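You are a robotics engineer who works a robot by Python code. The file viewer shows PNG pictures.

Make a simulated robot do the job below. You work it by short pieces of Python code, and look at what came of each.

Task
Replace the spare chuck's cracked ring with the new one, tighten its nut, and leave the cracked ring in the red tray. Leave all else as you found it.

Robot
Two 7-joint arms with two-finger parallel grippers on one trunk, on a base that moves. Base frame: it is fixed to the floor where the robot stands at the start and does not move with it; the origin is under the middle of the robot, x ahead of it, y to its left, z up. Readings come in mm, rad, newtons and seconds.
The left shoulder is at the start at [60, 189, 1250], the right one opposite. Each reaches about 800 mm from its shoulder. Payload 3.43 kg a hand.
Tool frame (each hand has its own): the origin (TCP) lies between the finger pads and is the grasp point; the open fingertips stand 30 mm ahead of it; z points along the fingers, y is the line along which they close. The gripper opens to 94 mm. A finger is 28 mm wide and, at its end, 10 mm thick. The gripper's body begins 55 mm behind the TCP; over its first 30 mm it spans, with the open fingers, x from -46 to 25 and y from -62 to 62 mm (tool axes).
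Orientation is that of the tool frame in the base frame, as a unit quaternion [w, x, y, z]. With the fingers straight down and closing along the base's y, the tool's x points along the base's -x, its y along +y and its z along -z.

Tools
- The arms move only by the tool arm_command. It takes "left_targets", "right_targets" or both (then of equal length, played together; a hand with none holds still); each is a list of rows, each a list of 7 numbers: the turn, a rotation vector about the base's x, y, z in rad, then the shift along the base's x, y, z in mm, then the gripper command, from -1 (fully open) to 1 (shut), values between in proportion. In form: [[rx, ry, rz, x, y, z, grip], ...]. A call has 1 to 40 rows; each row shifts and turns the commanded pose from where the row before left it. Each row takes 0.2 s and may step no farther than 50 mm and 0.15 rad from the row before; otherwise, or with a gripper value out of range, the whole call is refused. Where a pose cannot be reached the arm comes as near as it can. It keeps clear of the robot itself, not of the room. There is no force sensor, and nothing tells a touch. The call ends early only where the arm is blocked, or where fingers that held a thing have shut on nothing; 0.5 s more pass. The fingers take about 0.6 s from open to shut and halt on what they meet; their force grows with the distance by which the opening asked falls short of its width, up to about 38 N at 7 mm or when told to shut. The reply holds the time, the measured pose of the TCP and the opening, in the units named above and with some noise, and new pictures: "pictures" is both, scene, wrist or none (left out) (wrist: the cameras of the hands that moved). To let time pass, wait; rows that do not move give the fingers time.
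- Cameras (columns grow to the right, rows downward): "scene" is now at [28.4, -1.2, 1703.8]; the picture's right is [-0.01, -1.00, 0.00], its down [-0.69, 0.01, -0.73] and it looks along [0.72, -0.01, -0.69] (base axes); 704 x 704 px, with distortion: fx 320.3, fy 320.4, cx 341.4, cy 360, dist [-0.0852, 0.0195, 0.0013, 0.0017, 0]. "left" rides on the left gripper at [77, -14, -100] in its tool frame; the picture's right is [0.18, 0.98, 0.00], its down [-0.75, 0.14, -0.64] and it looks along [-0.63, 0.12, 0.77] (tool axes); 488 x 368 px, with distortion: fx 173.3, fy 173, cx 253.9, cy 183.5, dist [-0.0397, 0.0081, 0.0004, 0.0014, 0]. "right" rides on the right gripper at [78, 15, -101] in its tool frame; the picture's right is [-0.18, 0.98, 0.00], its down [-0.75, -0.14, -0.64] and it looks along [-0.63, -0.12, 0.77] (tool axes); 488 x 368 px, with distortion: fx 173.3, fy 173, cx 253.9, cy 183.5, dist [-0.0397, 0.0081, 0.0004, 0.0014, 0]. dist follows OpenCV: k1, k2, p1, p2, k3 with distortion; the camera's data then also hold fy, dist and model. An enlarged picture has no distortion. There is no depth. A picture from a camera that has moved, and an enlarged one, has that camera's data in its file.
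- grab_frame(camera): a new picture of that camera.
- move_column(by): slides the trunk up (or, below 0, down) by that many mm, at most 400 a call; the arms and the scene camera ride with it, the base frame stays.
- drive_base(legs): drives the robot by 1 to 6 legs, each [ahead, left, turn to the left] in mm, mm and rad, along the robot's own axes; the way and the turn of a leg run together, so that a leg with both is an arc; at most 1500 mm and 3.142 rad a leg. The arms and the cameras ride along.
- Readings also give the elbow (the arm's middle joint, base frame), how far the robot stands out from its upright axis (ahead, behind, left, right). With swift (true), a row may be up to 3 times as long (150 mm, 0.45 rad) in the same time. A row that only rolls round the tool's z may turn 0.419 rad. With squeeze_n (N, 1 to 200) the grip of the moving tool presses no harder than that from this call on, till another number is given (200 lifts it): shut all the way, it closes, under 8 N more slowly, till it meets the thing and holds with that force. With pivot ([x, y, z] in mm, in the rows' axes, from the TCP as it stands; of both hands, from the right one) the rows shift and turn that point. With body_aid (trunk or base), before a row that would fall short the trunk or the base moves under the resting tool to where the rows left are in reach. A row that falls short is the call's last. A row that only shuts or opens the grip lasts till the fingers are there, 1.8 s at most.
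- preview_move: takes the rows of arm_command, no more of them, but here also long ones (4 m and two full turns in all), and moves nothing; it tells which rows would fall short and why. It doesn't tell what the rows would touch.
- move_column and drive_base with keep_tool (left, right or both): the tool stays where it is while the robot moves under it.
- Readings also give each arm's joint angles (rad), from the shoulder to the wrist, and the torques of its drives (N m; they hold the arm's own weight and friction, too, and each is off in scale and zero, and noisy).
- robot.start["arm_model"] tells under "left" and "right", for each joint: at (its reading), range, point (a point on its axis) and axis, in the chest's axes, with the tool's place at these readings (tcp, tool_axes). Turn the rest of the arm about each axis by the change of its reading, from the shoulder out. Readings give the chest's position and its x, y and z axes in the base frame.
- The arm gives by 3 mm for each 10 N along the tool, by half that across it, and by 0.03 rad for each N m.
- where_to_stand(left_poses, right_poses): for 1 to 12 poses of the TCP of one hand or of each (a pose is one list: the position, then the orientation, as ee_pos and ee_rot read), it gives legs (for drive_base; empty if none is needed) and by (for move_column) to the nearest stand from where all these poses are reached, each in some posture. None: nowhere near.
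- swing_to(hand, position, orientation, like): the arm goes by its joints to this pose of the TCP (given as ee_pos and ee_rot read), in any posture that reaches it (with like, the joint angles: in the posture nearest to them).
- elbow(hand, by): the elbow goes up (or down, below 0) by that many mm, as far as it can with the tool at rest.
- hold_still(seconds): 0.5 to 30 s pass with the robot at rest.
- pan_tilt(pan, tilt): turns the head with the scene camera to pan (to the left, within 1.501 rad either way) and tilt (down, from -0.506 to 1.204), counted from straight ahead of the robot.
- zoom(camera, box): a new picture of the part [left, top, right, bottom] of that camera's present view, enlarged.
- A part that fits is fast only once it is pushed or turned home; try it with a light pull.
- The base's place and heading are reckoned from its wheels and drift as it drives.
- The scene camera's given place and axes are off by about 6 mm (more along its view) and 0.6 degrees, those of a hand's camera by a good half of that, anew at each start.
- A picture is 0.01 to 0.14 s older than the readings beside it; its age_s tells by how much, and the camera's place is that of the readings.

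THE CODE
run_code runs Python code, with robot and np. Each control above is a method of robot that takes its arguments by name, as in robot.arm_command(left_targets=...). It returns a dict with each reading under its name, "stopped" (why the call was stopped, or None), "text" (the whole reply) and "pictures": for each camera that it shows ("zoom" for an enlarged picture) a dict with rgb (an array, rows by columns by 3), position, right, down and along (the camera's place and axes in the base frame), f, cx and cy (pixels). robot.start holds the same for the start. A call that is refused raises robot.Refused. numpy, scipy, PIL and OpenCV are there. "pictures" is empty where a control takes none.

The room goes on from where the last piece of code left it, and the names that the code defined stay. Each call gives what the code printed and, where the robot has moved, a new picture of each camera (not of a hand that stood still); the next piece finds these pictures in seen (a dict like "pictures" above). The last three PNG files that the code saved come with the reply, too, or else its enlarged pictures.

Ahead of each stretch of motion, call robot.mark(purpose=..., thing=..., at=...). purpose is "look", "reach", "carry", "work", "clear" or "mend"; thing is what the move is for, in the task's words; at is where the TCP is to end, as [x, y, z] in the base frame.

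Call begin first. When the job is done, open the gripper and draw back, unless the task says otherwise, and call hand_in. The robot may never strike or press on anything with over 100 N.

Request:
begin()

```text
The code runs in /workdir/runs/start0.
clock: 0.0
left_ee_pos: [374.1, 175.4, 1128.6]
left_ee_rot: [0.001, 0.001, 1.0, 0.0]
left_finger_gap: 93.8
left_joint angles: [-0.042, 0.148, 0.325, 2.04, 0.0, 0.628, 0.042]
left_joint torques: [-0.28, -8.65, -6.9, -2.61, -0.03, 0.02, 0.07]
left_elbow: [188.6, 181.5, 1530.2]
right_ee_pos: [319.2, -140.8, 1151.0]
right_ee_rot: [-0.001, 0.0, 1.0, 0.0]
right_finger_gap: 94.4
right_joint angles: [-0.182, -0.007, 0.271, 2.236, 0.0, 0.641, 0.182]
right_joint torques: [-0.44, -6.73, -6.52, -3.48, 0.06, 0.05, -0.02]
right_elbow: [132.2, -176.8, 1555.8]
trunk travel left (down, up): [-822.0, 168.0]
robot x, y, heading: [0.9, -3.6, 0.003]
stands out: [421.0, 230.0, 257.0, 265.0]
chest position: [1.2, -0.1, 1249.3]
chest axes: [[1.0, 0.0, -0.001], [0.0, 1.0, -0.0001], [0.001, 0.0001, 1.0]]
head pan, tilt: [-0.014, 0.759]
at 0 s; pictures: scene, right, left
```

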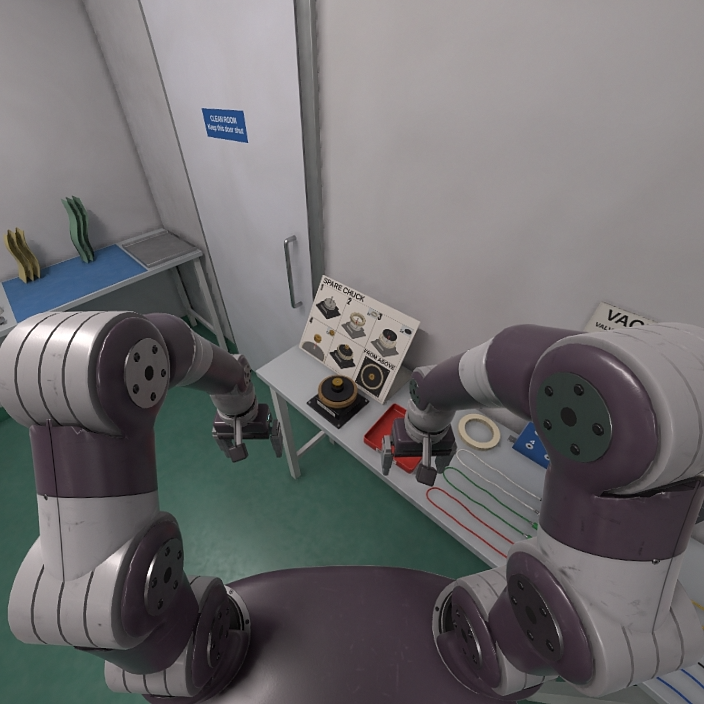

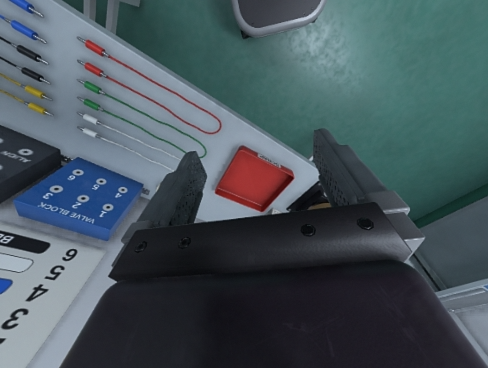

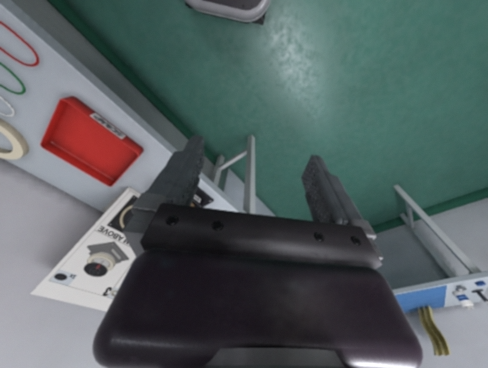

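```python
from PIL import Image
import json
def sv(r,name,key='zoom'):
    p=r['pictures'][key]; Image.fromarray(p['rgb']).save(name); return p
a=robot.zoom(camera='scene',box=[295,270,425,400]); pa=sv(a,'a.png')
b=robot.zoom(camera='scene',box=[298,358,378,438]); pb=sv(b,'b.png')
c=robot.zoom(camera='scene',box=[350,360,530,540]); pc=sv(c,'c.png')
print(a['text']); print({k:v for k,v in pa.items() if k!='rgb'}, pa['rgb'].shape)
print(robot.start.keys())
print(robot.start['arm_model'])
```

```text
5.36 times; it has an f, cx and cy of its own
{'position': array([ 2.8400e+01, -1.2000e+00,  1.7038e+03]), 'right': array([-1.450e-02, -9.999e-01,  1.000e-04]), 'down': array([-0.6886,  0.0099, -0.7251]), 'along': array([ 0.725 , -0.0105, -0.6886]), 'f': 1715.8, 'cx': 251.0, 'cy': 488.2, 'age_s': 0.123} (704, 704, 3)
dict_keys(['stopped', 'text', 'clock', 'left_ee_pos', 'left_ee_rot', 'left_finger_gap', 'left_joint angles', 'left_joint torques', 'left_elbow', 'right_ee_pos', 'right_ee_rot', 'right_finger_gap', 'right_joint angles', 'right_joint torques', 'right_elbow', 'trunk travel left (down, up)', 'robot x, y, heading', 'stands out', 'chest position', 'chest axes', 'head pan, tilt', 'pictures', 'arm_model'])
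{'left': {'at': [-0.04136, 0.14905, 0.32411, 2.04029, -0.00017, 0.62814, 0.04136], 'range': [[-2.25147, 2.25147], [-0.31416, 2.70526], [-0.45379, 1.65806], [0.03491, 2.56563], [-2.86234, 2.86234], [-2.00713, 0.95993], [-3.00197, 3.00197]], 'point': [[58.9, 188.7, -99.5], [58.8, 188.7, 0.5], [82.2, 187.7, 157.5], [185.2, 183.5, 283.1], [264.1, 180.2, 233.6], [372.3, 175.8, 84.9], [372.3, 175.8, 14.9]], 'axis': [[-0.001, -0.0001, 1.0], [0.0413, 0.9991, 0.0001], [0.0413, 0.9991, 0.0001], [0.0413, 0.9991, 0.0001], [-0.588, 0.0242, 0.8085], [0.0414, 0.9991, 0.0002], [-0.0011, -0.0001, 1.0]], 'slides': [False, False, False, False, False, False, False], 'tcp': [372.5, 175.8, -120.1], 'tool_axes': [[-1.0, 0.0, -0.0011], [0.0, 1.0, 0.0001], [0.0011, 0.0001, -1.0]]}, 'right': {'at': [-0.18117, -0.00611, 0.27088, 2.23594, -0.00017, 0.64088, 0.18117], 'range': [[-2.25147, 2.25147], [-0.31416, 2.70526], [-0.45379, 1.65806], [0.03491, 2.56563], [-2.86234, 2.86234], [-2.00713, 0.95993], [-3.00197, 3.00197]], 'point': [[58.9, -188.9, -99.6], [58.8, -188.9, 0.4], [57.7, -189.1, 159.2], [131.4, -175.6, 303.4], [209.6, -161.3, 254.9], [317.9, -141.4, 107.5], [318.0, -141.5, 37.5]], 'axis': [[0.001, 0.0001, -1.0], [-0.1802, 0.9836, -0.0001], [-0.1802, 0.9836, -0.0001], [-0.1802, 0.9836, -0.0001], [0.5889, 0.1078, -0.801], [-0.1802, 0.9836, -0.0002], [0.0009, 0.0, -1.0]], 'slides': [False, False, False, False, False, False, False], 'tcp': [318.1, -141.5, -97.5], 'tool_axes': [[-1.0, -0.0001, -0.0009], [-0.0001, 1.0, 0.0], [0.0009, 0.0, -1.0]]}}
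at 0 s; pictures: a.png, b.png, c.png
```

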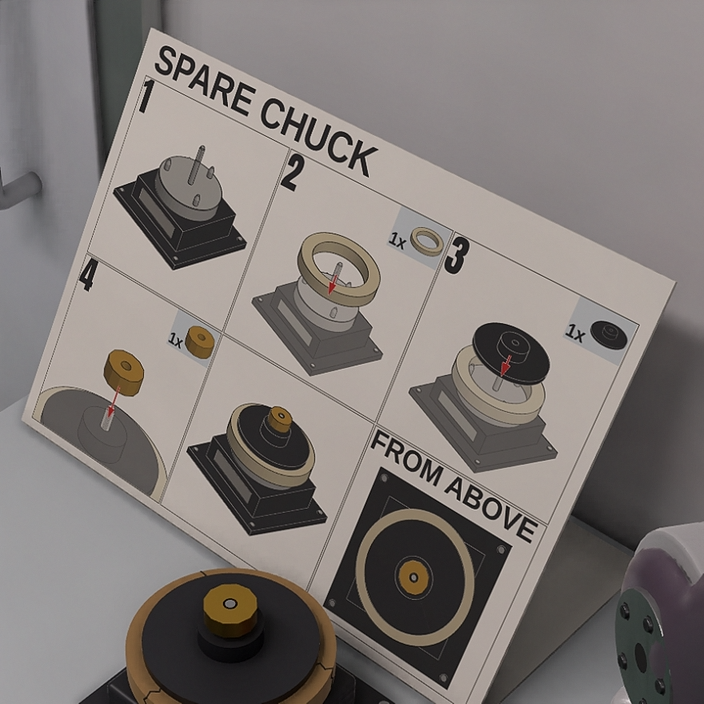

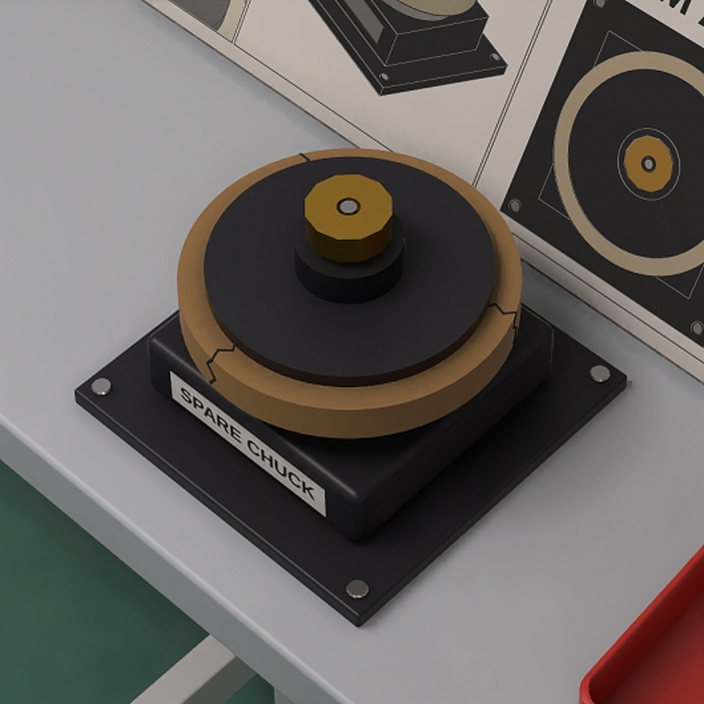

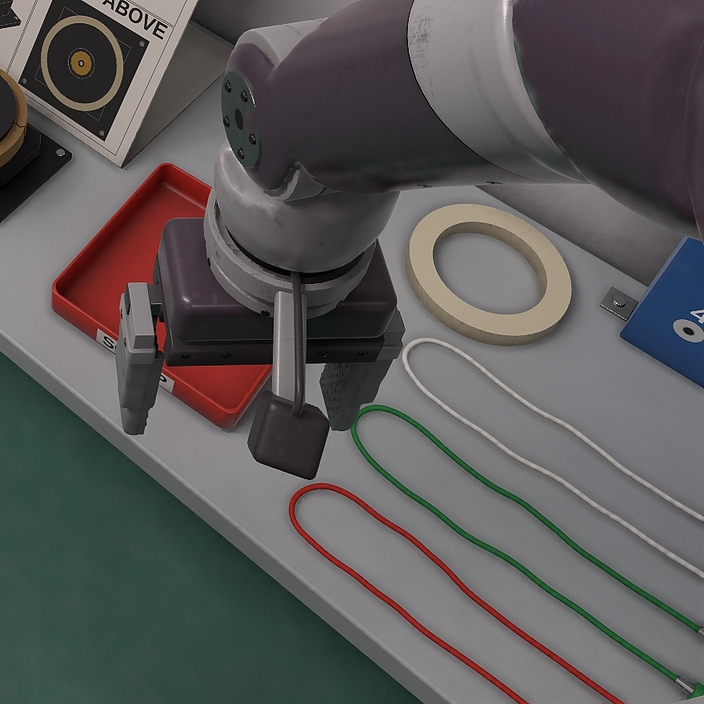

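```python
a=robot.zoom(camera='scene',box=[310,282,350,322]); sv(a,'a.png')
b=robot.zoom(camera='scene',box=[335,300,405,370]); sv(b,'b.png')
c=robot.zoom(camera='scene',box=[298,318,358,378]); sv(c,'c.png')
for k,p in robot.start['pictures'].items(): print(k,{kk:v for kk,v in p.items() if kk!='rgb'})
```

```text
scene {'position': array([ 2.8400e+01, -1.2000e+00,  1.7038e+03]), 'right': array([-1.450e-02, -9.999e-01,  1.000e-04]), 'down': array([-0.6886,  0.0099, -0.7251]), 'along': array([ 0.725 , -0.0105, -0.6886]), 'f': 320.3, 'cx': 341.4, 'cy': 360.0, 'fy': 320.4, 'dist': array([-0.0852,  0.0195,  0.0013,  0.0017,  0.    ]), 'model': 'radial', 'age_s': 0.123}
right {'position': array([ 244.6, -126.2, 1253. ]), 'right': array([ 0.1846,  0.9828, -0.0016]), 'down': array([ 0.7538, -0.1405,  0.6419]), 'along': array([ 0.6306, -0.1198, -0.7667]), 'f': 173.3, 'cx': 253.9, 'cy': 183.5, 'fy': 173.0, 'dist': array([-0.0397,  0.0081,  0.0004,  0.0014,  0.    ]), 'model': 'radial', 'age_s': 0.137}
left {'position': array([ 298. ,  162.4, 1228.1]), 'right': array([-1.855e-01,  9.826e-01,  7.000e-04]), 'down': array([0.7545, 0.1419, 0.6408]), 'along': array([ 0.6295,  0.1195, -0.7677]), 'f': 173.3, 'cx': 253.9, 'cy': 183.5, 'fy': 173.0, 'dist': array([-0.0397,  0.0081,  0.0004,  0.0014,  0.    ]), 'model': 'radial', 'age_s': 0.132}
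at 0 s; pictures: a.png, b.png, c.png
```

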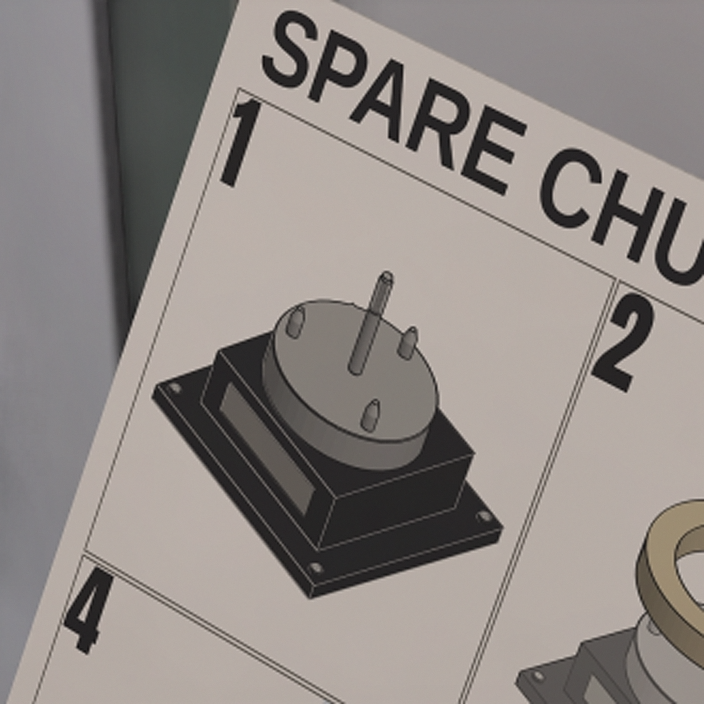

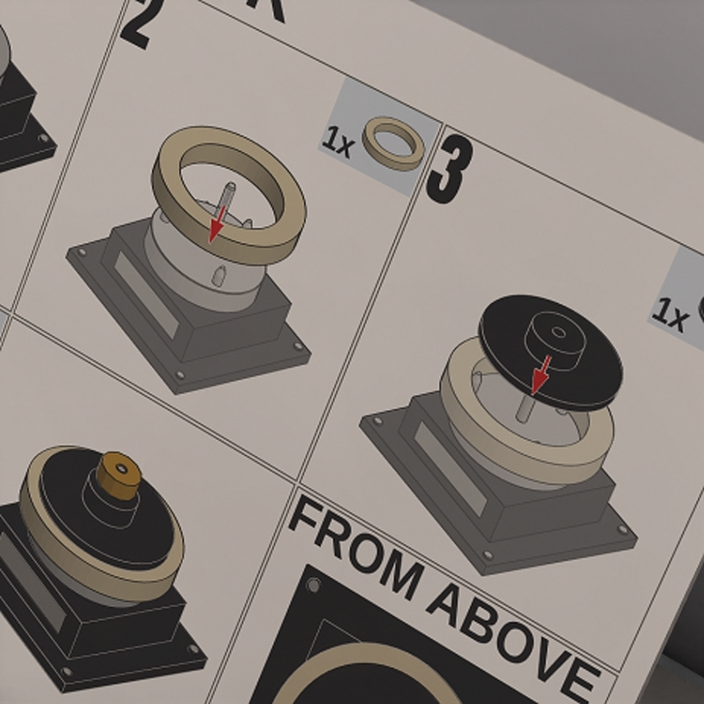

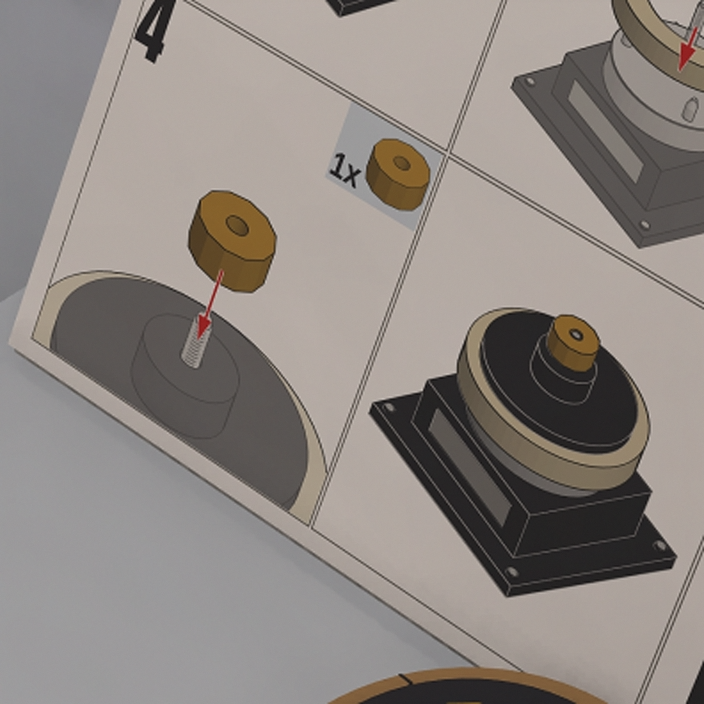

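```python
import cv2
from scipy.spatial.transform import Rotation as Rot
from scipy.optimize import least_squares
def ray(p,u,v):
    fx=p['f']; fy=p.get('fy',fx)
    if p.get('dist') is not None:
        K=np.array([[fx,0,p['cx']],[0,fy,p['cy']],[0,0,1.]])
        x,y=cv2.undistortPointsIter(np.array([[[u,v]]],float),K,np.array(p['dist'],float),None,None,(3,100,1e-9))[0,0]
    else:
        x,y=(u-p['cx'])/fx,(v-p['cy'])/fy
    d=np.array(p['right'])*x+np.array(p['down'])*y+np.array(p['along'])
    return np.array(p['position'],float),d/np.linalg.norm(d)
def proj(p,P):
    P=np.atleast_2d(P)-np.array(p['position'])
    z=P@np.array(p['along']); x=P@np.array(p['right'])/z; y=P@np.array(p['down'])/z
    if p.get('dist') is not None:
        k1,k2,p1,p2,k3=p['dist']; r2=x*x+y*y; g=1+k1*r2+k2*r2**2+k3*r2**3
        x,y=x*g+2*p1*x*y+p2*(r2+2*x*x), y*g+p1*(r2+2*y*y)+2*p2*x*y
    return np.stack([p['cx']+p['f']*x,p['cy']+p.get('fy',p['f'])*y],-1)
def onz(p,u,v,z):
    o,d=ray(p,u,v); return o+d*(z-o[2])/d[2]
def tri(*obs):
    A=np.zeros((3,3)); b=np.zeros(3); rs=[ray(*o) for o in obs]
    for o,d in rs:
        M=np.eye(3)-np.outer(d,d); A+=M; b+=M@o
    X=np.linalg.solve(A,b)
    return X,[round(float(np.linalg.norm(np.cross(X-o,d))),1) for o,d in rs]
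np.set_printoptions(precision=3,suppress=True,linewidth=150)
pl=sv(robot.zoom(camera='left',box=[0,70,160,230]),'a.png')
pr=sv(robot.zoom(camera='right',box=[190,110,340,260]),'b.png')
ps=sv(robot.zoom(camera='scene',box=[352,392,442,482]),'c.png')
print(pl['rgb'].shape,pr['rgb'].shape)
```

```text
(372, 488, 3) (372, 488, 3)
at 0 s; pictures: a.png, b.png, c.png
```

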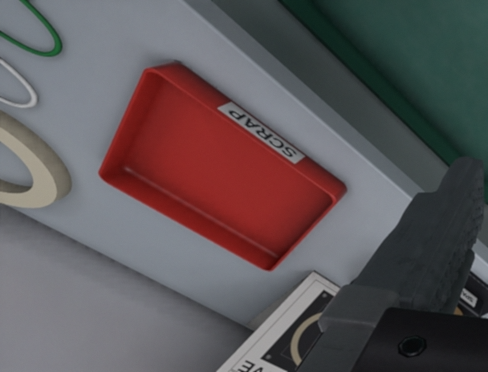

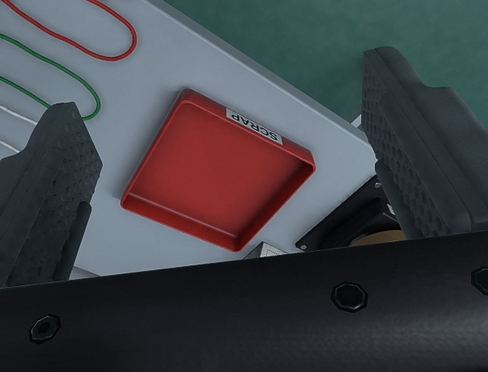

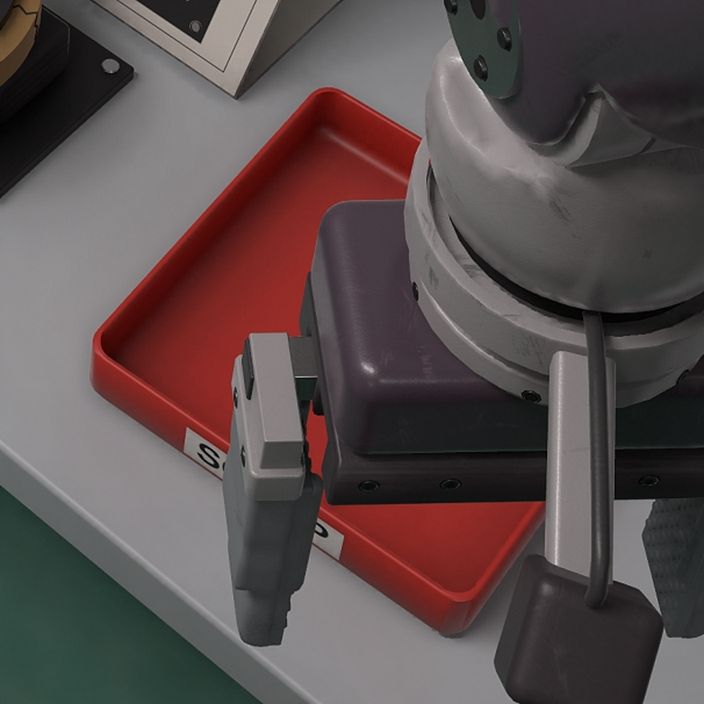

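```python
for n,obs in dict(BL=[(ps,325,89),(pl,270,269),(pr,238,250)],FL=[(ps,95,341),(pl,334,200),(pr,315,167)],FR=[(ps,463,601),(pl,146,69),(pr,184,99)],BR=[(pl,100,174),(pr,121,205)],cardBR=[(ps,237,98),(pl,313,271),(pr,263,242)],bolt=[(ps,111,66),(pr,303,246)]).items():
    print(n,tri(*obs))
for z in (795,800,810,850):
    print(z,[onz(pb,*uv,z) for uv in [(101,386),(358,588),(599,373)]])
```

```text
BL (array([ 691.899, -184.237,  861.807]), [7.3, 7.4, 3.7])
FL (array([560.351, -74.067, 870.56 ]), [8.0, 4.8, 4.1])
FR (array([ 450.825, -200.891,  869.545]), [7.2, 2.0, 5.3])
BR (array([ 575.644, -310.791,  863.246]), [3.0, 3.0])
cardBR (array([ 706.888, -149.126,  839.326]), [6.3, 6.2, 3.6])
bolt (array([725.076, -93.134, 844.687]), [4.7, 4.7])
795 [array([765.644, 104.41 , 795.   ]), array([664.213,  -1.041, 795.   ]), array([ 769.555, -101.997,  795.   ])]
800 [array([761.588, 103.829, 800.   ]), array([660.715,  -1.042, 800.   ]), array([ 765.478, -101.442,  800.   ])]
810 [array([753.475, 102.667, 810.   ]), array([653.718,  -1.044, 810.   ]), array([ 757.322, -100.333,  810.   ])]
850 [array([721.026,  98.018, 850.   ]), array([625.734,  -1.051, 850.   ]), array([724.701, -95.897, 850.   ])]
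at 0 s; pictures: none, as the robot has not moved
```

```python
ZB=840
bo=[onz(pb,*uv,ZB+8) for uv in [(101,386),(358,588),(599,373)]]
C0=(bo[0]+bo[2])/2; print('C0',C0, np.linalg.norm(bo[0]-bo[1]),np.linalg.norm(bo[2]-bo[1]))
def zat(p,u,v,xy):
    o,d=ray(p,u,v); t=((np.array(xy[:2])-o[:2])@d[:2])/(d[:2]@d[:2]); return o+d*t
def wid(p,px,P): return px*((P-p['position'])@p['along'])/p['f']
for n,uv,w in [('nut top',(348,206),88),('boss top',(349,243),110),('plate top',(350,264),292),('ring top',(350,275),344)]:
    P=zat(pb,*uv,C0); print(n,P,wid(pb,w,P))
print('ring',[onz(pc,*uv,ZB+18) for uv in [(490,270),(408,245),(572,290),(465,204),(515,336)]])
S=robot.start['pictures']['scene']
print('edge',[onz(S,*uv,ZB) for uv in [(256,371),(330,433),(490,560),(300,343)]])
print('edge',[onz(pc,*uv,ZB) for uv in [(0,330),(450,703),(500,185),(640,280)]])
print('card bottom',onz(pa,22,421,ZB),onz(ps,237,98,ZB))
R_=robot.start['pictures']['right'];L_=robot.start['pictures']['left']
print('base front',[onz(R_,*uv,z) for uv in [(245,35),(315,20)] for z in (50,200)],[onz(L_,*uv,z) for uv in [(190,8),(262,22)] for z in (50,200)])
pd=sv(robot.zoom(camera='scene',box=[240,320,400,480]),'a.png')
pe=sv(robot.zoom(camera='scene',box=[450,402,510,462]),'b.png')
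pf=sv(robot.zoom(camera='scene',box=[312,363,362,413]),'c.png')
```

```text
C0 [724.49    1.066 848.   ] 137.78224616269515 137.39864281551658
nut top [724.49    1.224 947.746] 32.18332416339943
boss top [724.49    1.022 927.535] 40.77535853090972
plate top [724.491   0.743 915.814] 109.08104452420666
ring top [724.491   0.792 909.606] 129.03095774241334
ring [array([ 587.572, -443.97 ,  858.   ]), array([ 613.327, -382.716,  858.   ]), array([ 567.425, -504.884,  858.   ]), array([ 655.24 , -444.588,  858.   ]), array([ 525.991, -443.408,  858.   ])]
edge [array([881.945, 311.621, 840.   ]), array([602.671,  26.69 , 840.   ]), array([ 228.285, -364.341,  840.   ]), array([1042.998,  156.32 ,  840.   ])]
edge [array([548.1 , -34.84, 840.  ]), array([ 271.349, -317.868,  840.   ]), array([ 689.209, -492.413,  840.   ]), array([ 587.783, -576.742,  840.   ])]
card bottom [1014.781  159.159  840.   ] [ 713.6   -152.495  840.   ]
base front [array([ 204.393, -170.228,   50.   ]), array([ 209.406, -164.738,  200.   ]), array([210.358, 196.764,  50.   ]), array([214.628, 156.494, 200.   ])] [array([ 219.743, -171.318,   50.   ]), array([ 229.707, -128.828,  200.   ]), array([207.805, 186.946,  50.   ]), array([219.289, 183.821, 200.   ])]
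at 0 s; pictures: a.png, b.png, c.png
```

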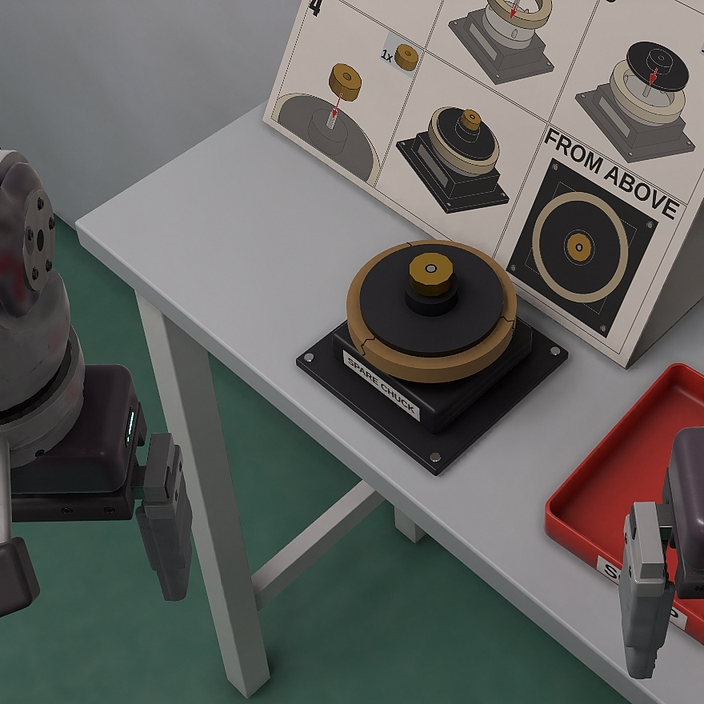

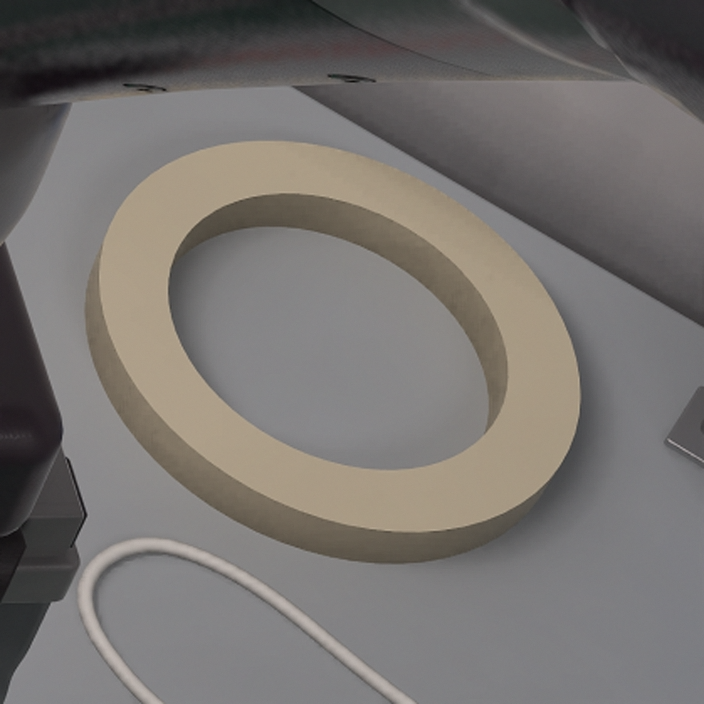

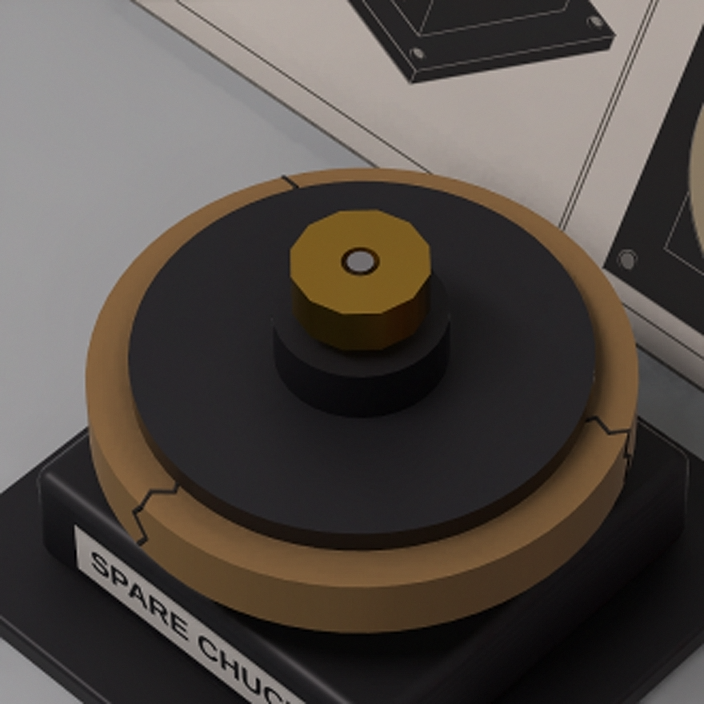

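```python
th=-0.769; Fw=np.array([np.cos(th),np.sin(th),0]); Lf=np.array([-np.sin(th),np.cos(th),0])
o,d=ray(pa,152,28); P=o+d*(820-o@Lf)/(d@Lf); print('card top',P@Fw,P[2])
o,d=ray(pa,677,283); P=o+d*(386-o@Lf)/(d@Lf); print('card top',P@Fw,P[2])
P=onz(R_,112,15,0); print('leg',P@Fw,P@Lf)
tgt=np.array([255,102]); dth=-0.345
dx=Rot.from_euler('z',-0.003).apply([*(tgt-[0.9,-3.6]),0])[:2]
V=np.array([[np.sin(dth),-(1-np.cos(dth))],[1-np.cos(dth),np.sin(dth)]])/dth
leg=np.linalg.solve(V,dx); print(leg)
endL=np.array([*tgt,0])+Rot.from_euler('z',dth).apply([374,175,1128])
robot.mark(purpose='reach',thing="spare chuck's nut",at=[float(x) for x in endL])
r=robot.drive_base(legs=[[float(leg[0]),float(leg[1]),dth]]); print(r['text'])
```

```text
card top 771.9391297509653 1108.718691031489
card top 769.3285995138573 1110.0876144722981
leg 577.8788648589464 -626.3688861768495
[233.803 147.682]
clock: 2.6
left_ee_pos: [670.3, 138.4, 1128.9]
left_ee_rot: [-0.001, 0.177, 0.984, 0.0]
left_finger_gap: 93.8
left_joint angles: [-0.04, 0.15, 0.323, 2.039, 0.0, 0.63, 0.04]
left_joint torques: [-0.35, -9.07, -7.01, -2.5, -0.03, -0.03, 0.06]
left_elbow: [495.2, 209.7, 1532.1]
right_ee_pos: [508.8, -139.5, 1151.1]
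right_ee_rot: [0.0, 0.177, 0.984, 0.0]
right_finger_gap: 94.4
right_joint angles: [-0.182, -0.005, 0.271, 2.234, 0.0, 0.644, 0.182]
right_joint torques: [-0.37, -7.11, -6.51, -3.27, 0.04, 0.0, -0.05]
right_elbow: [321.7, -105.8, 1549.4]
trunk travel left (down, up): [-822.0, 168.0]
robot x, y, heading: [258.6, 103.1, -0.352]
stands out: [421.0, 263.0, 257.0, 265.0]
chest position: [257.1, 104.2, 1250.2]
chest axes: [[0.9375, -0.348, -0.0008], [0.348, 0.9375, 0.0], [0.0007, -0.0002, 1.0]]
head pan, tilt: [-0.014, 0.759]
at 3 s; pictures: scene, right, left
```

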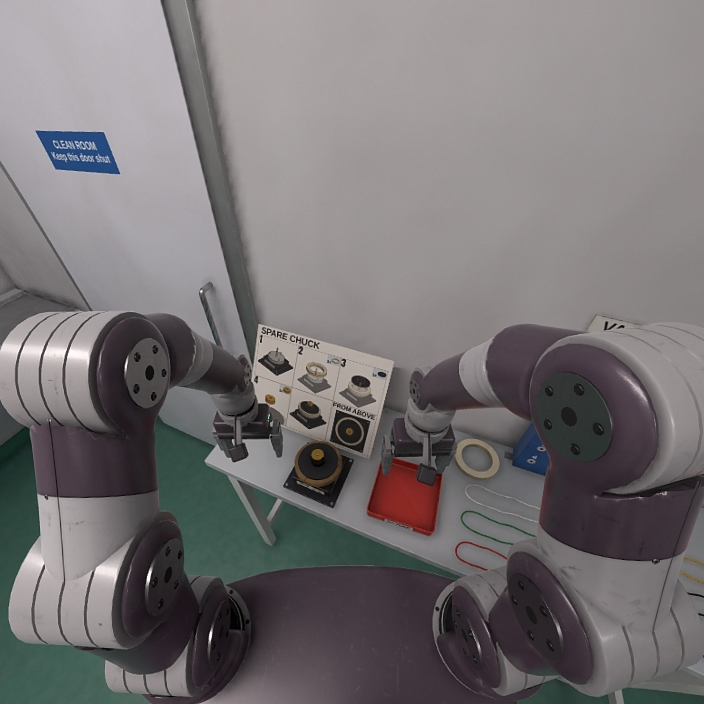

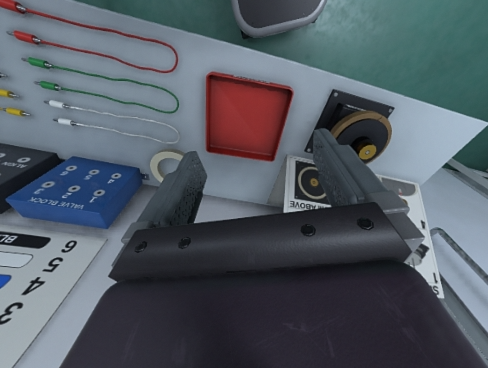

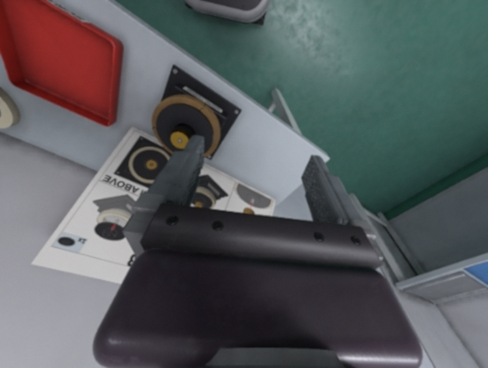

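```python
r1=r
def Z(cam,box,name=None,up=1):
    p=robot.zoom(camera=cam,box=[int(round(x)) for x in box])['pictures']['zoom']
    if name:
        im=Image.fromarray(p['rgb'])
        if up!=1: im=im.resize((im.width*up,im.height*up),Image.BICUBIC)
        im.save(name)
    return p
S1,R1,L1=seen['scene'],seen['right'],seen['left']
s1=Z('scene',[278,432,358,512],'a.png')
l1=Z('left',[130,60,262,160],'b.png',2)
q1=Z('right',[295,82,410,168],'c.png',2)
for p in (s1,l1,q1): print({k:v for k,v in p.items() if k!='rgb'},p['rgb'].shape)
```

```text
{'position': array([ 283.5,   92.9, 1703.9]), 'right': array([-0.361, -0.932,  0.   ]), 'down': array([-0.642,  0.249, -0.725]), 'along': array([ 0.676, -0.262, -0.689]), 'f': 2720.1, 'cx': 556.4, 'cy': -613.5, 'age_s': 0.136} (704, 704, 3)
{'position': array([ 592.1,  152.3, 1228.6]), 'right': array([0.169, 0.986, 0.001]), 'down': array([ 0.758, -0.13 ,  0.639]), 'along': array([ 0.63 , -0.108, -0.769]), 'f': 615.1, 'cx': 458.1, 'cy': 455.8, 'age_s': 0.113} (372, 488, 3)
{'position': array([ 442.2,  -99.7, 1252.6]), 'right': array([0.514, 0.858, 0.   ]), 'down': array([ 0.659, -0.395,  0.64 ]), 'along': array([ 0.549, -0.329, -0.769]), 'f': 703.7, 'cx': -167.4, 'cy': 431.6, 'age_s': 0.117} (372, 488, 3)
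at 3 s; pictures: a.png, b.png, c.png
```

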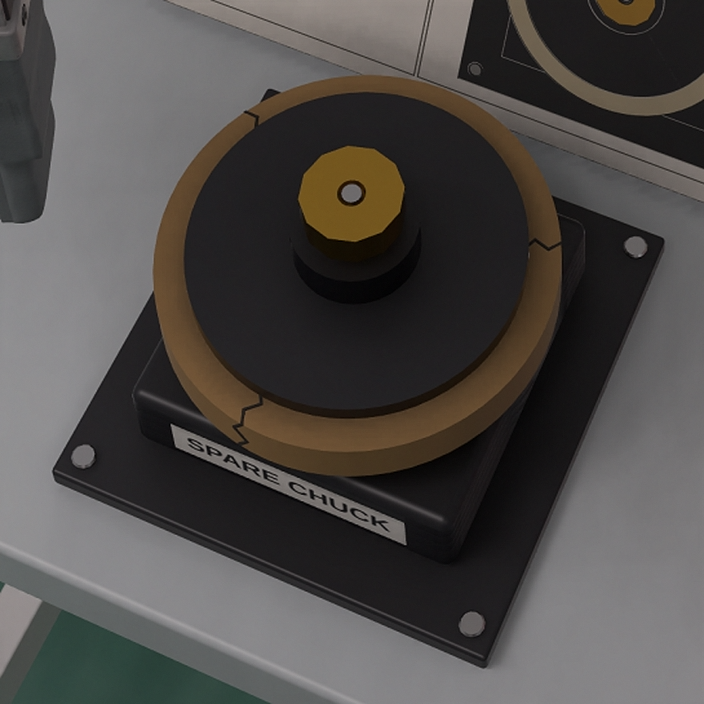

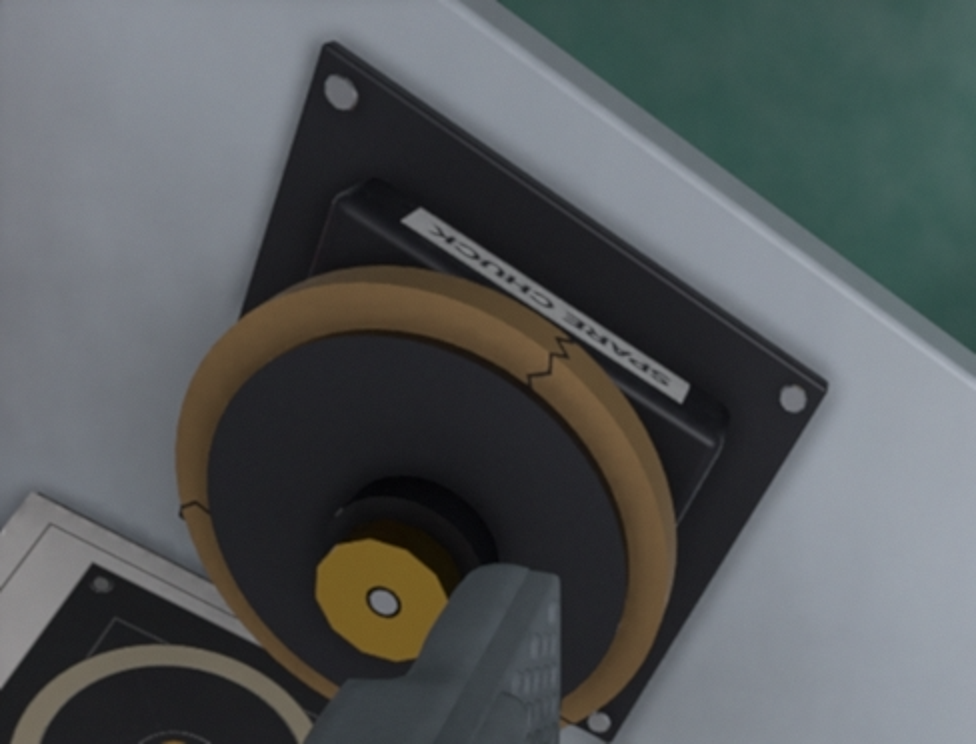

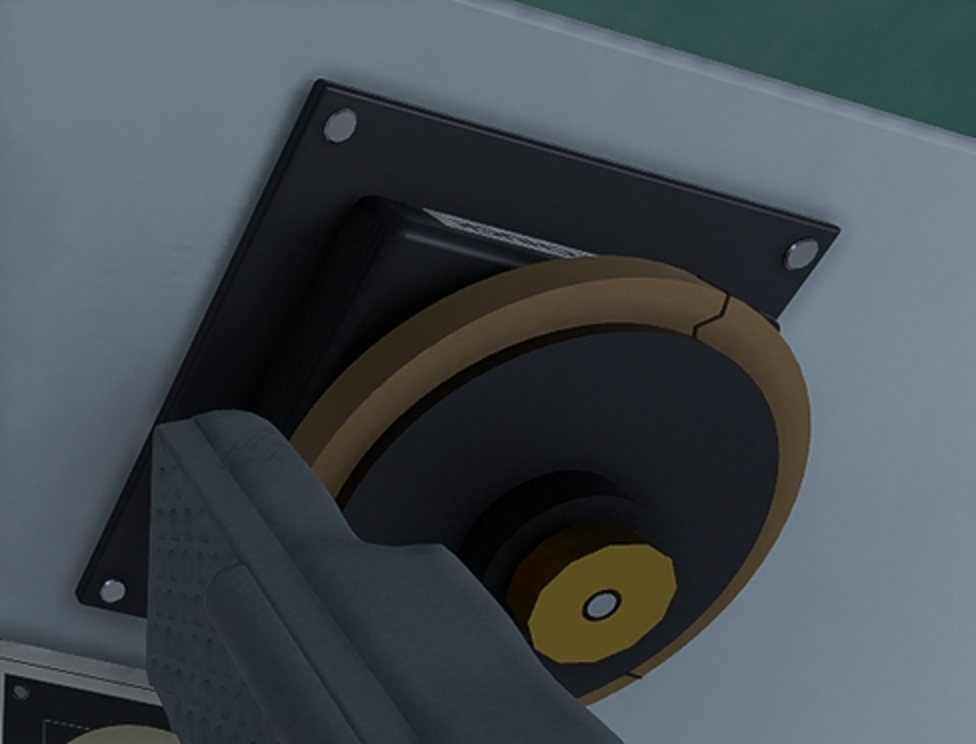

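```python
def h(u,v,k=2): return ((u+.5)/k-.5,(v+.5)/k-.5)
OBS=[] # cam, pic, name, u, v
def add(cam,p,d):
    for n,uv in d.items(): OBS.append((cam,p,n,*uv))
add('scene',s1,dict(stud=(351.3,193.3),FL=(83,456),FR=(471.3,623.3),BR=(635.7,246),dot=(475,69.5)))
add('left',l1,dict(stud=h(383,602),FR=h(340.5,93),FL=h(793,398.5),BL=h(599,721),dot=h(101,584)))
add('right',q1,dict(stud=h(601.5,605),FR=h(340.5,126),FL=h(802.5,254),BR=h(112.5,591),dot=h(21,691)))
for n in ['stud','FL','FR','BR','dot']:
    print(n,tri(*[(o[1],o[3],o[4]) for o in OBS if o[2]==n]))
def corr(p,c):
    M=np.stack([p['right'],p['down'],p['along']],1); U,_,Vt=np.linalg.svd(M); M=U@Vt
    q=dict(p); q['position']=np.array(p['position'])+M@c[3:6]
    M2=M@Rot.from_rotvec(c[:3]).as_matrix(); q['right'],q['down'],q['along']=M2.T
    return q
CAMS=['scene','left','right']
SIG={'scene':np.array([.007]*3+[4,4,7]),'left':np.array([.004]*3+[2.2,2.2,4]),'right':np.array([.004]*3+[2.2,2.2,4])}
PS=np.array([.001]*3+[.35]*3)
def BA(verbose=True):
    global CAL,PT,PCOR
    free=sorted({o[2] for o in OBS}-{'stud','FL','FR','BL','BR'})
    pics=[]; 
    key=lambda o:(o[0],tuple(np.round(o[1]['position'],2)))
    for o in OBS:
        if key(o) not in pics: pics.append(key(o))
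    def pts(x):
        cx,cy,zs,zb,a,t=x[18:24]; f=np.array([np.cos(t),np.sin(t),0]); l=np.array([-np.sin(t),np.cos(t),0]); c=np.array([cx,cy,zb])
        D=dict(stud=np.array([cx,cy,zs]),FL=c-a*f+a*l,FR=c-a*f-a*l,BL=c+a*f+a*l,BR=c+a*f-a*l)
        for i,n in enumerate(free): D[n]=x[24+3*i:27+3*i]
        return D
    n0=24+3*len(free)
    def res(x):
        D=pts(x); out=[]
        for o in OBS:
            i=CAMS.index(o[0]); j=pics.index(key(o))
            q=corr(o[1],x[6*i:6*i+6]+x[n0+6*j:n0+6*j+6]); 
            out+=list((proj(q,D[o[2]])[0]-[o[3],o[4]])/0.7)
        for i,c in enumerate(CAMS): out+=list(x[6*i:6*i+6]/SIG[c])
        out+=list(x[n0:]/np.tile(PS,len(pics)))
        return np.array(out)
    x0=np.r_[np.zeros(18),724,1,948,848,69,-.769]
    for n in free: x0=np.r_[x0,tri(*[(o[1],o[3],o[4]) for o in OBS if o[2]==n])[0]]
    x0=np.r_[x0,np.zeros(6*len(pics))]
    s=least_squares(res,x0,x_scale='jac'); x=s.x
    sd=np.sqrt(np.diag(np.linalg.inv(s.jac.T@s.jac)))
    CAL={c:x[6*i:6*i+6] for i,c in enumerate(CAMS)}; PT=pts(x)
    if verbose:
        print('cost',s.cost,'max px',np.abs(s.fun[:2*len(OBS)]).max()*.7)
        for i,c in enumerate(CAMS): print(c,CAL[c]*[1e3,1e3,1e3,1,1,1],'+-',sd[6*i:6*i+6]*[1e3,1e3,1e3,1,1,1])
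        print('chuck',x[18:24],'+-',sd[18:24])
    return s
s=BA()
def K(cam,p): return corr(p,CAL[cam])
# nut corners in scene
q=K('scene',s1); zs=PT['stud'][2]
cs=[(299,195),(309,168),(328,152),(355,146),(382,153),(400,171),(405,196),(396,219),(375,236),(348,241),(322,234),(304,216)]
for uv in cs:
    v=onz(q,*uv,zs)-PT['stud']; print(round(np.linalg.norm(v),1),round(np.degrees(np.arctan2(v[1],v[0]))%30,1),end=' | ')
```

```text
stud (array([701.287,   1.958, 957.798]), [8.0, 4.1, 4.1])
FL (array([696.019,  96.053, 868.461]), [6.7, 3.3, 4.2])
FR (array([606.124,   0.262, 861.513]), [7.7, 3.5, 5.2])
BR (array([694.863, -93.767, 876.452]), [6.0, 6.0])
dot (array([717.217, -95.435, 907.044]), [53.5, 16.5, 40.3])
cost 12854.360727816533 max px 47.080915963212874
scene [ -35.776  194.482   10.154 -173.973  -22.015   35.847] +- [2.459 2.722 2.741 2.465 2.503 4.776]
left [-87.636 237.072  15.234 -75.576 -18.478 -31.862] +- [2.567 2.583 2.728 1.656 1.6   2.92 ]
right [-16.26  -28.927  39.388  24.746  -3.689 -18.935] +- [2.512 2.98  2.853 1.881 1.61  2.776]
chuck [697.757  15.524 983.38  893.173  64.225  -0.826] +- [3.267 1.771 4.429 5.319 0.69  0.003]
22.4 30.0 | 21.9 6.8 | 20.6 16.9 | 18.2 24.1 | 15.0 28.2 | 11.4 28.5 | 8.0 14.6 | 7.6 16.4 | 10.9 29.3 | 15.0 29.5 | 18.9 7.1 | 21.4 17.1 |
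at 3 s; pictures: none, as the robot has not moved
```

```python
OBS[:]=[o for o in OBS if not(o[0]=='scene' and o[2]=='dot')]
s=BA()
q=K('scene',s1); zs=PT['stud'][2]
for uv in cs:
    v=onz(q,*uv,zs)-PT['stud']; print(round(np.linalg.norm(v),1),round(np.degrees(np.arctan2(v[1],v[0]))%30,1),end=' | ')
print()
print('two scene views',tri((K('scene',pb),348,206),(q,351.3,193.3)),tri((K('scene',pb),358,588),(q,471.3,623.3)))
s2=Z('scene',[320,395,400,475],'a.png')
l2=Z('left',[20,120,220,270],'b.png',2)
q2=Z('right',[270,140,370,215],'c.png',2)
```

```text
cost 7.113115440880013 max px 0.9538095840631512
scene [-6.544 -0.927  1.727 -1.327  3.648 -0.226] +- [3.055 2.967 2.729 2.449 2.781 4.73 ]
left [-3.412 -1.293 -0.728  0.708  1.044 -5.993] +- [2.753 3.16  2.792 1.935 1.7   2.951]
right [-0.986 -3.767 -2.95  -0.795  0.276  6.248] +- [2.845 3.032 2.803 1.93  1.696 2.828]
chuck [701.158   0.538 952.13  853.48   67.892  -0.769] +- [3.053 1.82  4.277 5.138 0.64  0.003]
15.8 10.2 | 15.9 5.6 | 16.2 7.7 | 16.2 7.5 | 16.4 6.3 | 16.5 6.5 | 16.5 6.1 | 16.4 7.9 | 16.1 8.5 | 15.6 8.6 | 15.5 7.8 | 15.6 7.0 | 
two scene views (array([691.521,   3.059, 969.021]), [0.6, 0.6]) (array([598.296,   1.276, 871.737]), [0.4, 0.4])
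at 3 s; pictures: a.png, b.png, c.png
```

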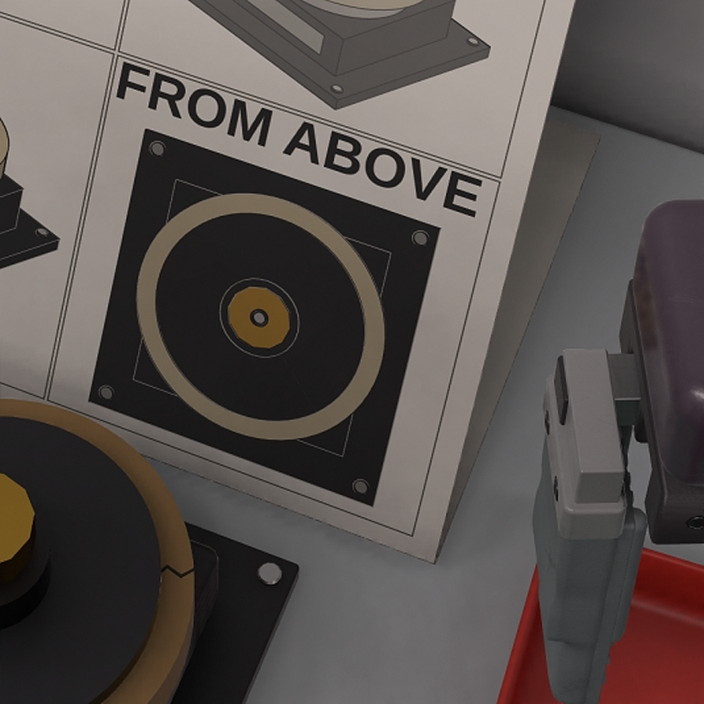

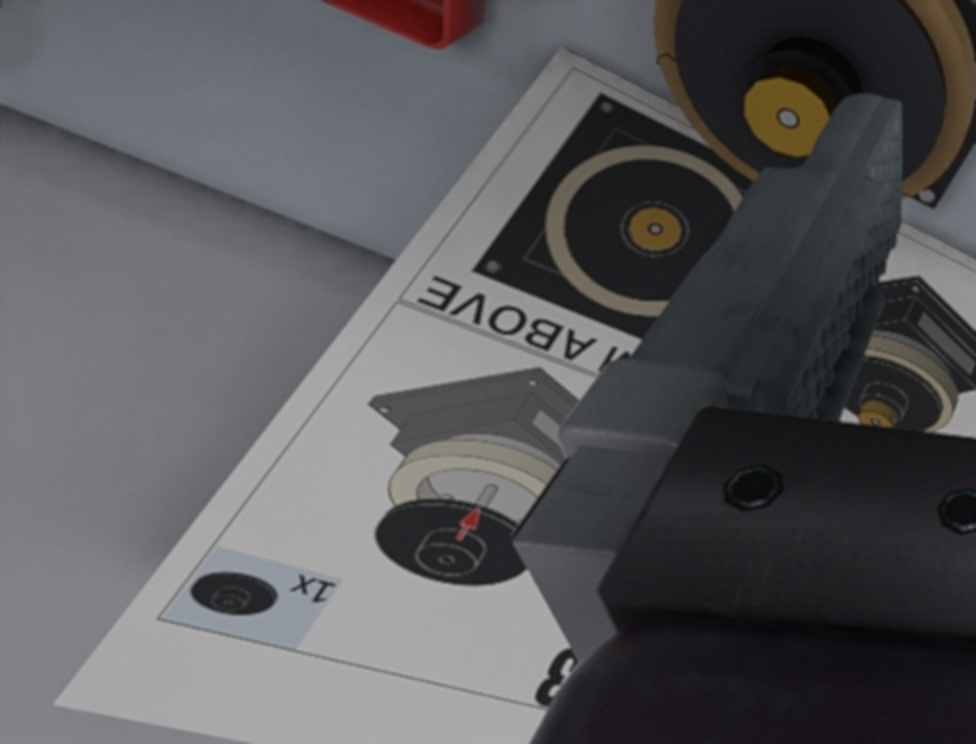

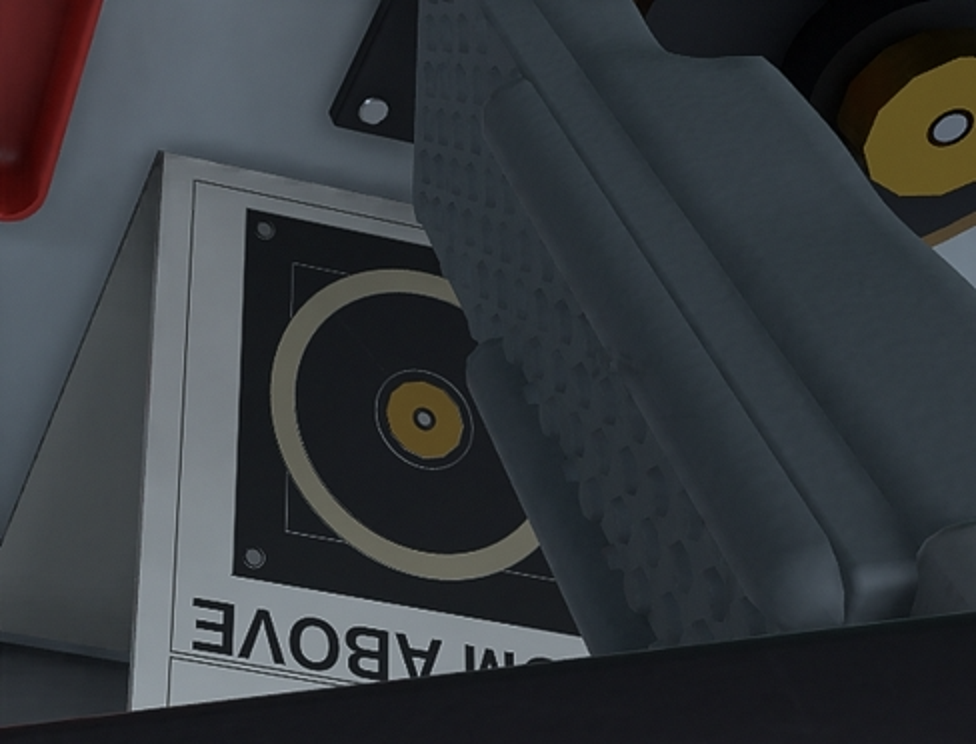

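```python
add('scene',s2,dict(dot=(360.7,486.5),dot2=(420,238),cc=(259.3,317.5)))
add('left',l2,dict(dot2=h(493,267),cc=h(655,229)))
add('right',q2,dict(dot2=h(254,557),cc=h(423.5,419)))
s=BA()
def quat(q): return Rot.from_quat([q[1],q[2],q[3],q[0]])
R0=Rot.from_quat([0,1,0,0])
def Ryaw(d): return Rot.from_euler('z',d,degrees=True)*R0
def yawof(q):
    M=(quat(q)*R0.inv()).as_matrix(); return np.degrees(np.arctan2(M[1,0],M[0,0]))
def gcmd(gap): return float(np.clip(1-2*gap/94.,-1,1))
ST={s_:dict(p=np.array(r1[s_+'_ee_pos'],float),yaw=yawof(r1[s_+'_ee_rot']),g=-1.) for s_ in('left','right')}
LOG=[]
def show(r,hand):
    zt=quat(r[hand+'_ee_rot']).apply([0,0,1])
    print(hand,'t',r['clock'],'pos',r[hand+'_ee_pos'],'cmd',ST[hand]['p'].round(1),'yaw %.1f cmd %.1f'%(yawof(r[hand+'_ee_rot']),ST[hand]['yaw']),'tilt',zt[:2],'gap',r[hand+'_finger_gap'],'stopped',r['stopped'])
    print('   q',r[hand+'_joint angles'],'tau',r[hand+'_joint torques'])
def rows_to(hand,wps):
    # wps: list of (pos,yaw,grip) absolute, one per row
    p,y=ST[hand]['p'].copy(),ST[hand]['yaw']; rows=[]
    for P,Y,G in wps:
        rows.append([0.,0.,float(np.radians(Y-y)),*[float(v) for v in np.array(P)-p],float(G)]); p,y=np.array(P,float),Y
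    return rows
def play(left=None,right=None,**kw):
    n=max(len(left or []),len(right or [])); args={}
    W={}
    for hand,w in(('left',left),('right',right)):
        if w: w=list(w)+[w[-1]]*(n-len(w)); W[hand]=w; args[hand+'_targets']=rows_to(hand,w)
    r=robot.arm_command(**args,**kw)
    for hand,w in W.items():
        ST[hand].update(p=np.array(w[-1][0],float),yaw=w[-1][1],g=w[-1][2]); show(r,hand)
    if r['stopped']: print(r['text'])
    LOG.append(r); return r
def seg(a,P=None,yaw=None,g=None,n=5,ease=True,gramp=True):
    if isinstance(a,str): a=(ST[a]['p'],ST[a]['yaw'],ST[a]['g'])
    P=a[0] if P is None else np.array(P,float); yaw=a[1] if yaw is None else yaw; g=a[2] if g is None else g
    out=[]
    for i in range(1,n+1):
        t=i/n; e=t*t*(3-2*t) if ease else t
        out.append((a[0]+(P-a[0])*e,a[1]+(yaw-a[1])*t,a[2]+(g-a[2])*t if gramp else g))
    return out
N=PT['stud']
path=seg('left',[N[0],N[1],1025],-187.5,gcmd(56),n=20,ease=False)
print(robot.preview_move(left_targets=rows_to('left',path))['text'])
robot.mark(purpose='reach',thing="spare chuck's nut",at=[float(N[0]),float(N[1]),float(N[2]+17)])
r=play(left=path[:11])
def Zat(cam,P,w,name=None,up=1):
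    p=robot.grab_frame(camera=cam)['pictures'][cam]; u,v=proj(K(cam,p),P)[0]
    H,W=p['rgb'].shape[:2]; hh=w*H/W
    x0=np.clip(u-w/2,0,W-w); y0=np.clip(v-hh/2,0,H-hh)
    return Z(cam,[x0,y0,x0+w,y0+hh],name,up)
l3=Zat('left',N-[0,0,60],170,'a.png',2)
print({n:proj(K('left',l3),P)[0]*2+.5 for n,P in PT.items()})
```

```text
cost 7.906524494312007 max px 0.9279743776060627
scene [-6.823 -0.24   2.601 -1.503  3.405 -0.7  ] +- [2.904 2.819 2.533 2.385 2.71  4.59 ]
left [-3.505 -1.084 -0.663  0.59   0.915 -5.999] +- [2.684 3.076 2.694 1.924 1.692 2.929]
right [-0.856 -3.961 -3.462 -0.703  0.306  6.351] +- [2.785 2.967 2.745 1.924 1.692 2.794]
chuck [701.092   0.459 952.011 853.259  67.924  -0.769] +- [3.045 1.808 4.259 5.109 0.637 0.003]
every row is in reach
left t 6.2 pos [686.1, 62.4, 1071.1] cmd [ 687.2   62.5 1071.8] yaw -112.3 cmd -112.3 tilt [0.002 0.001] gap 72.2 stopped None
   q [-0.218, 0.379, 0.367, 1.847, -0.005, 0.546, -1.382] tau [-0.02, -11.29, -7.9, -2.31, 0.01, 0.06, 0.05]
{'stud': array([503.358, 480.472]), 'FL': array([424.313,  14.045]), 'FR': array([217.713, 386.63 ]), 'BL': array([764.803, 270.455]), 'BR': array([519.47 , 551.453]), 'cc': array([703.589, 649.39 ]), 'dot': array([561.999, 634.127]), 'dot2': array([687.901, 823.83 ])}
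at 6 s; pictures: scene, left, a.png
```

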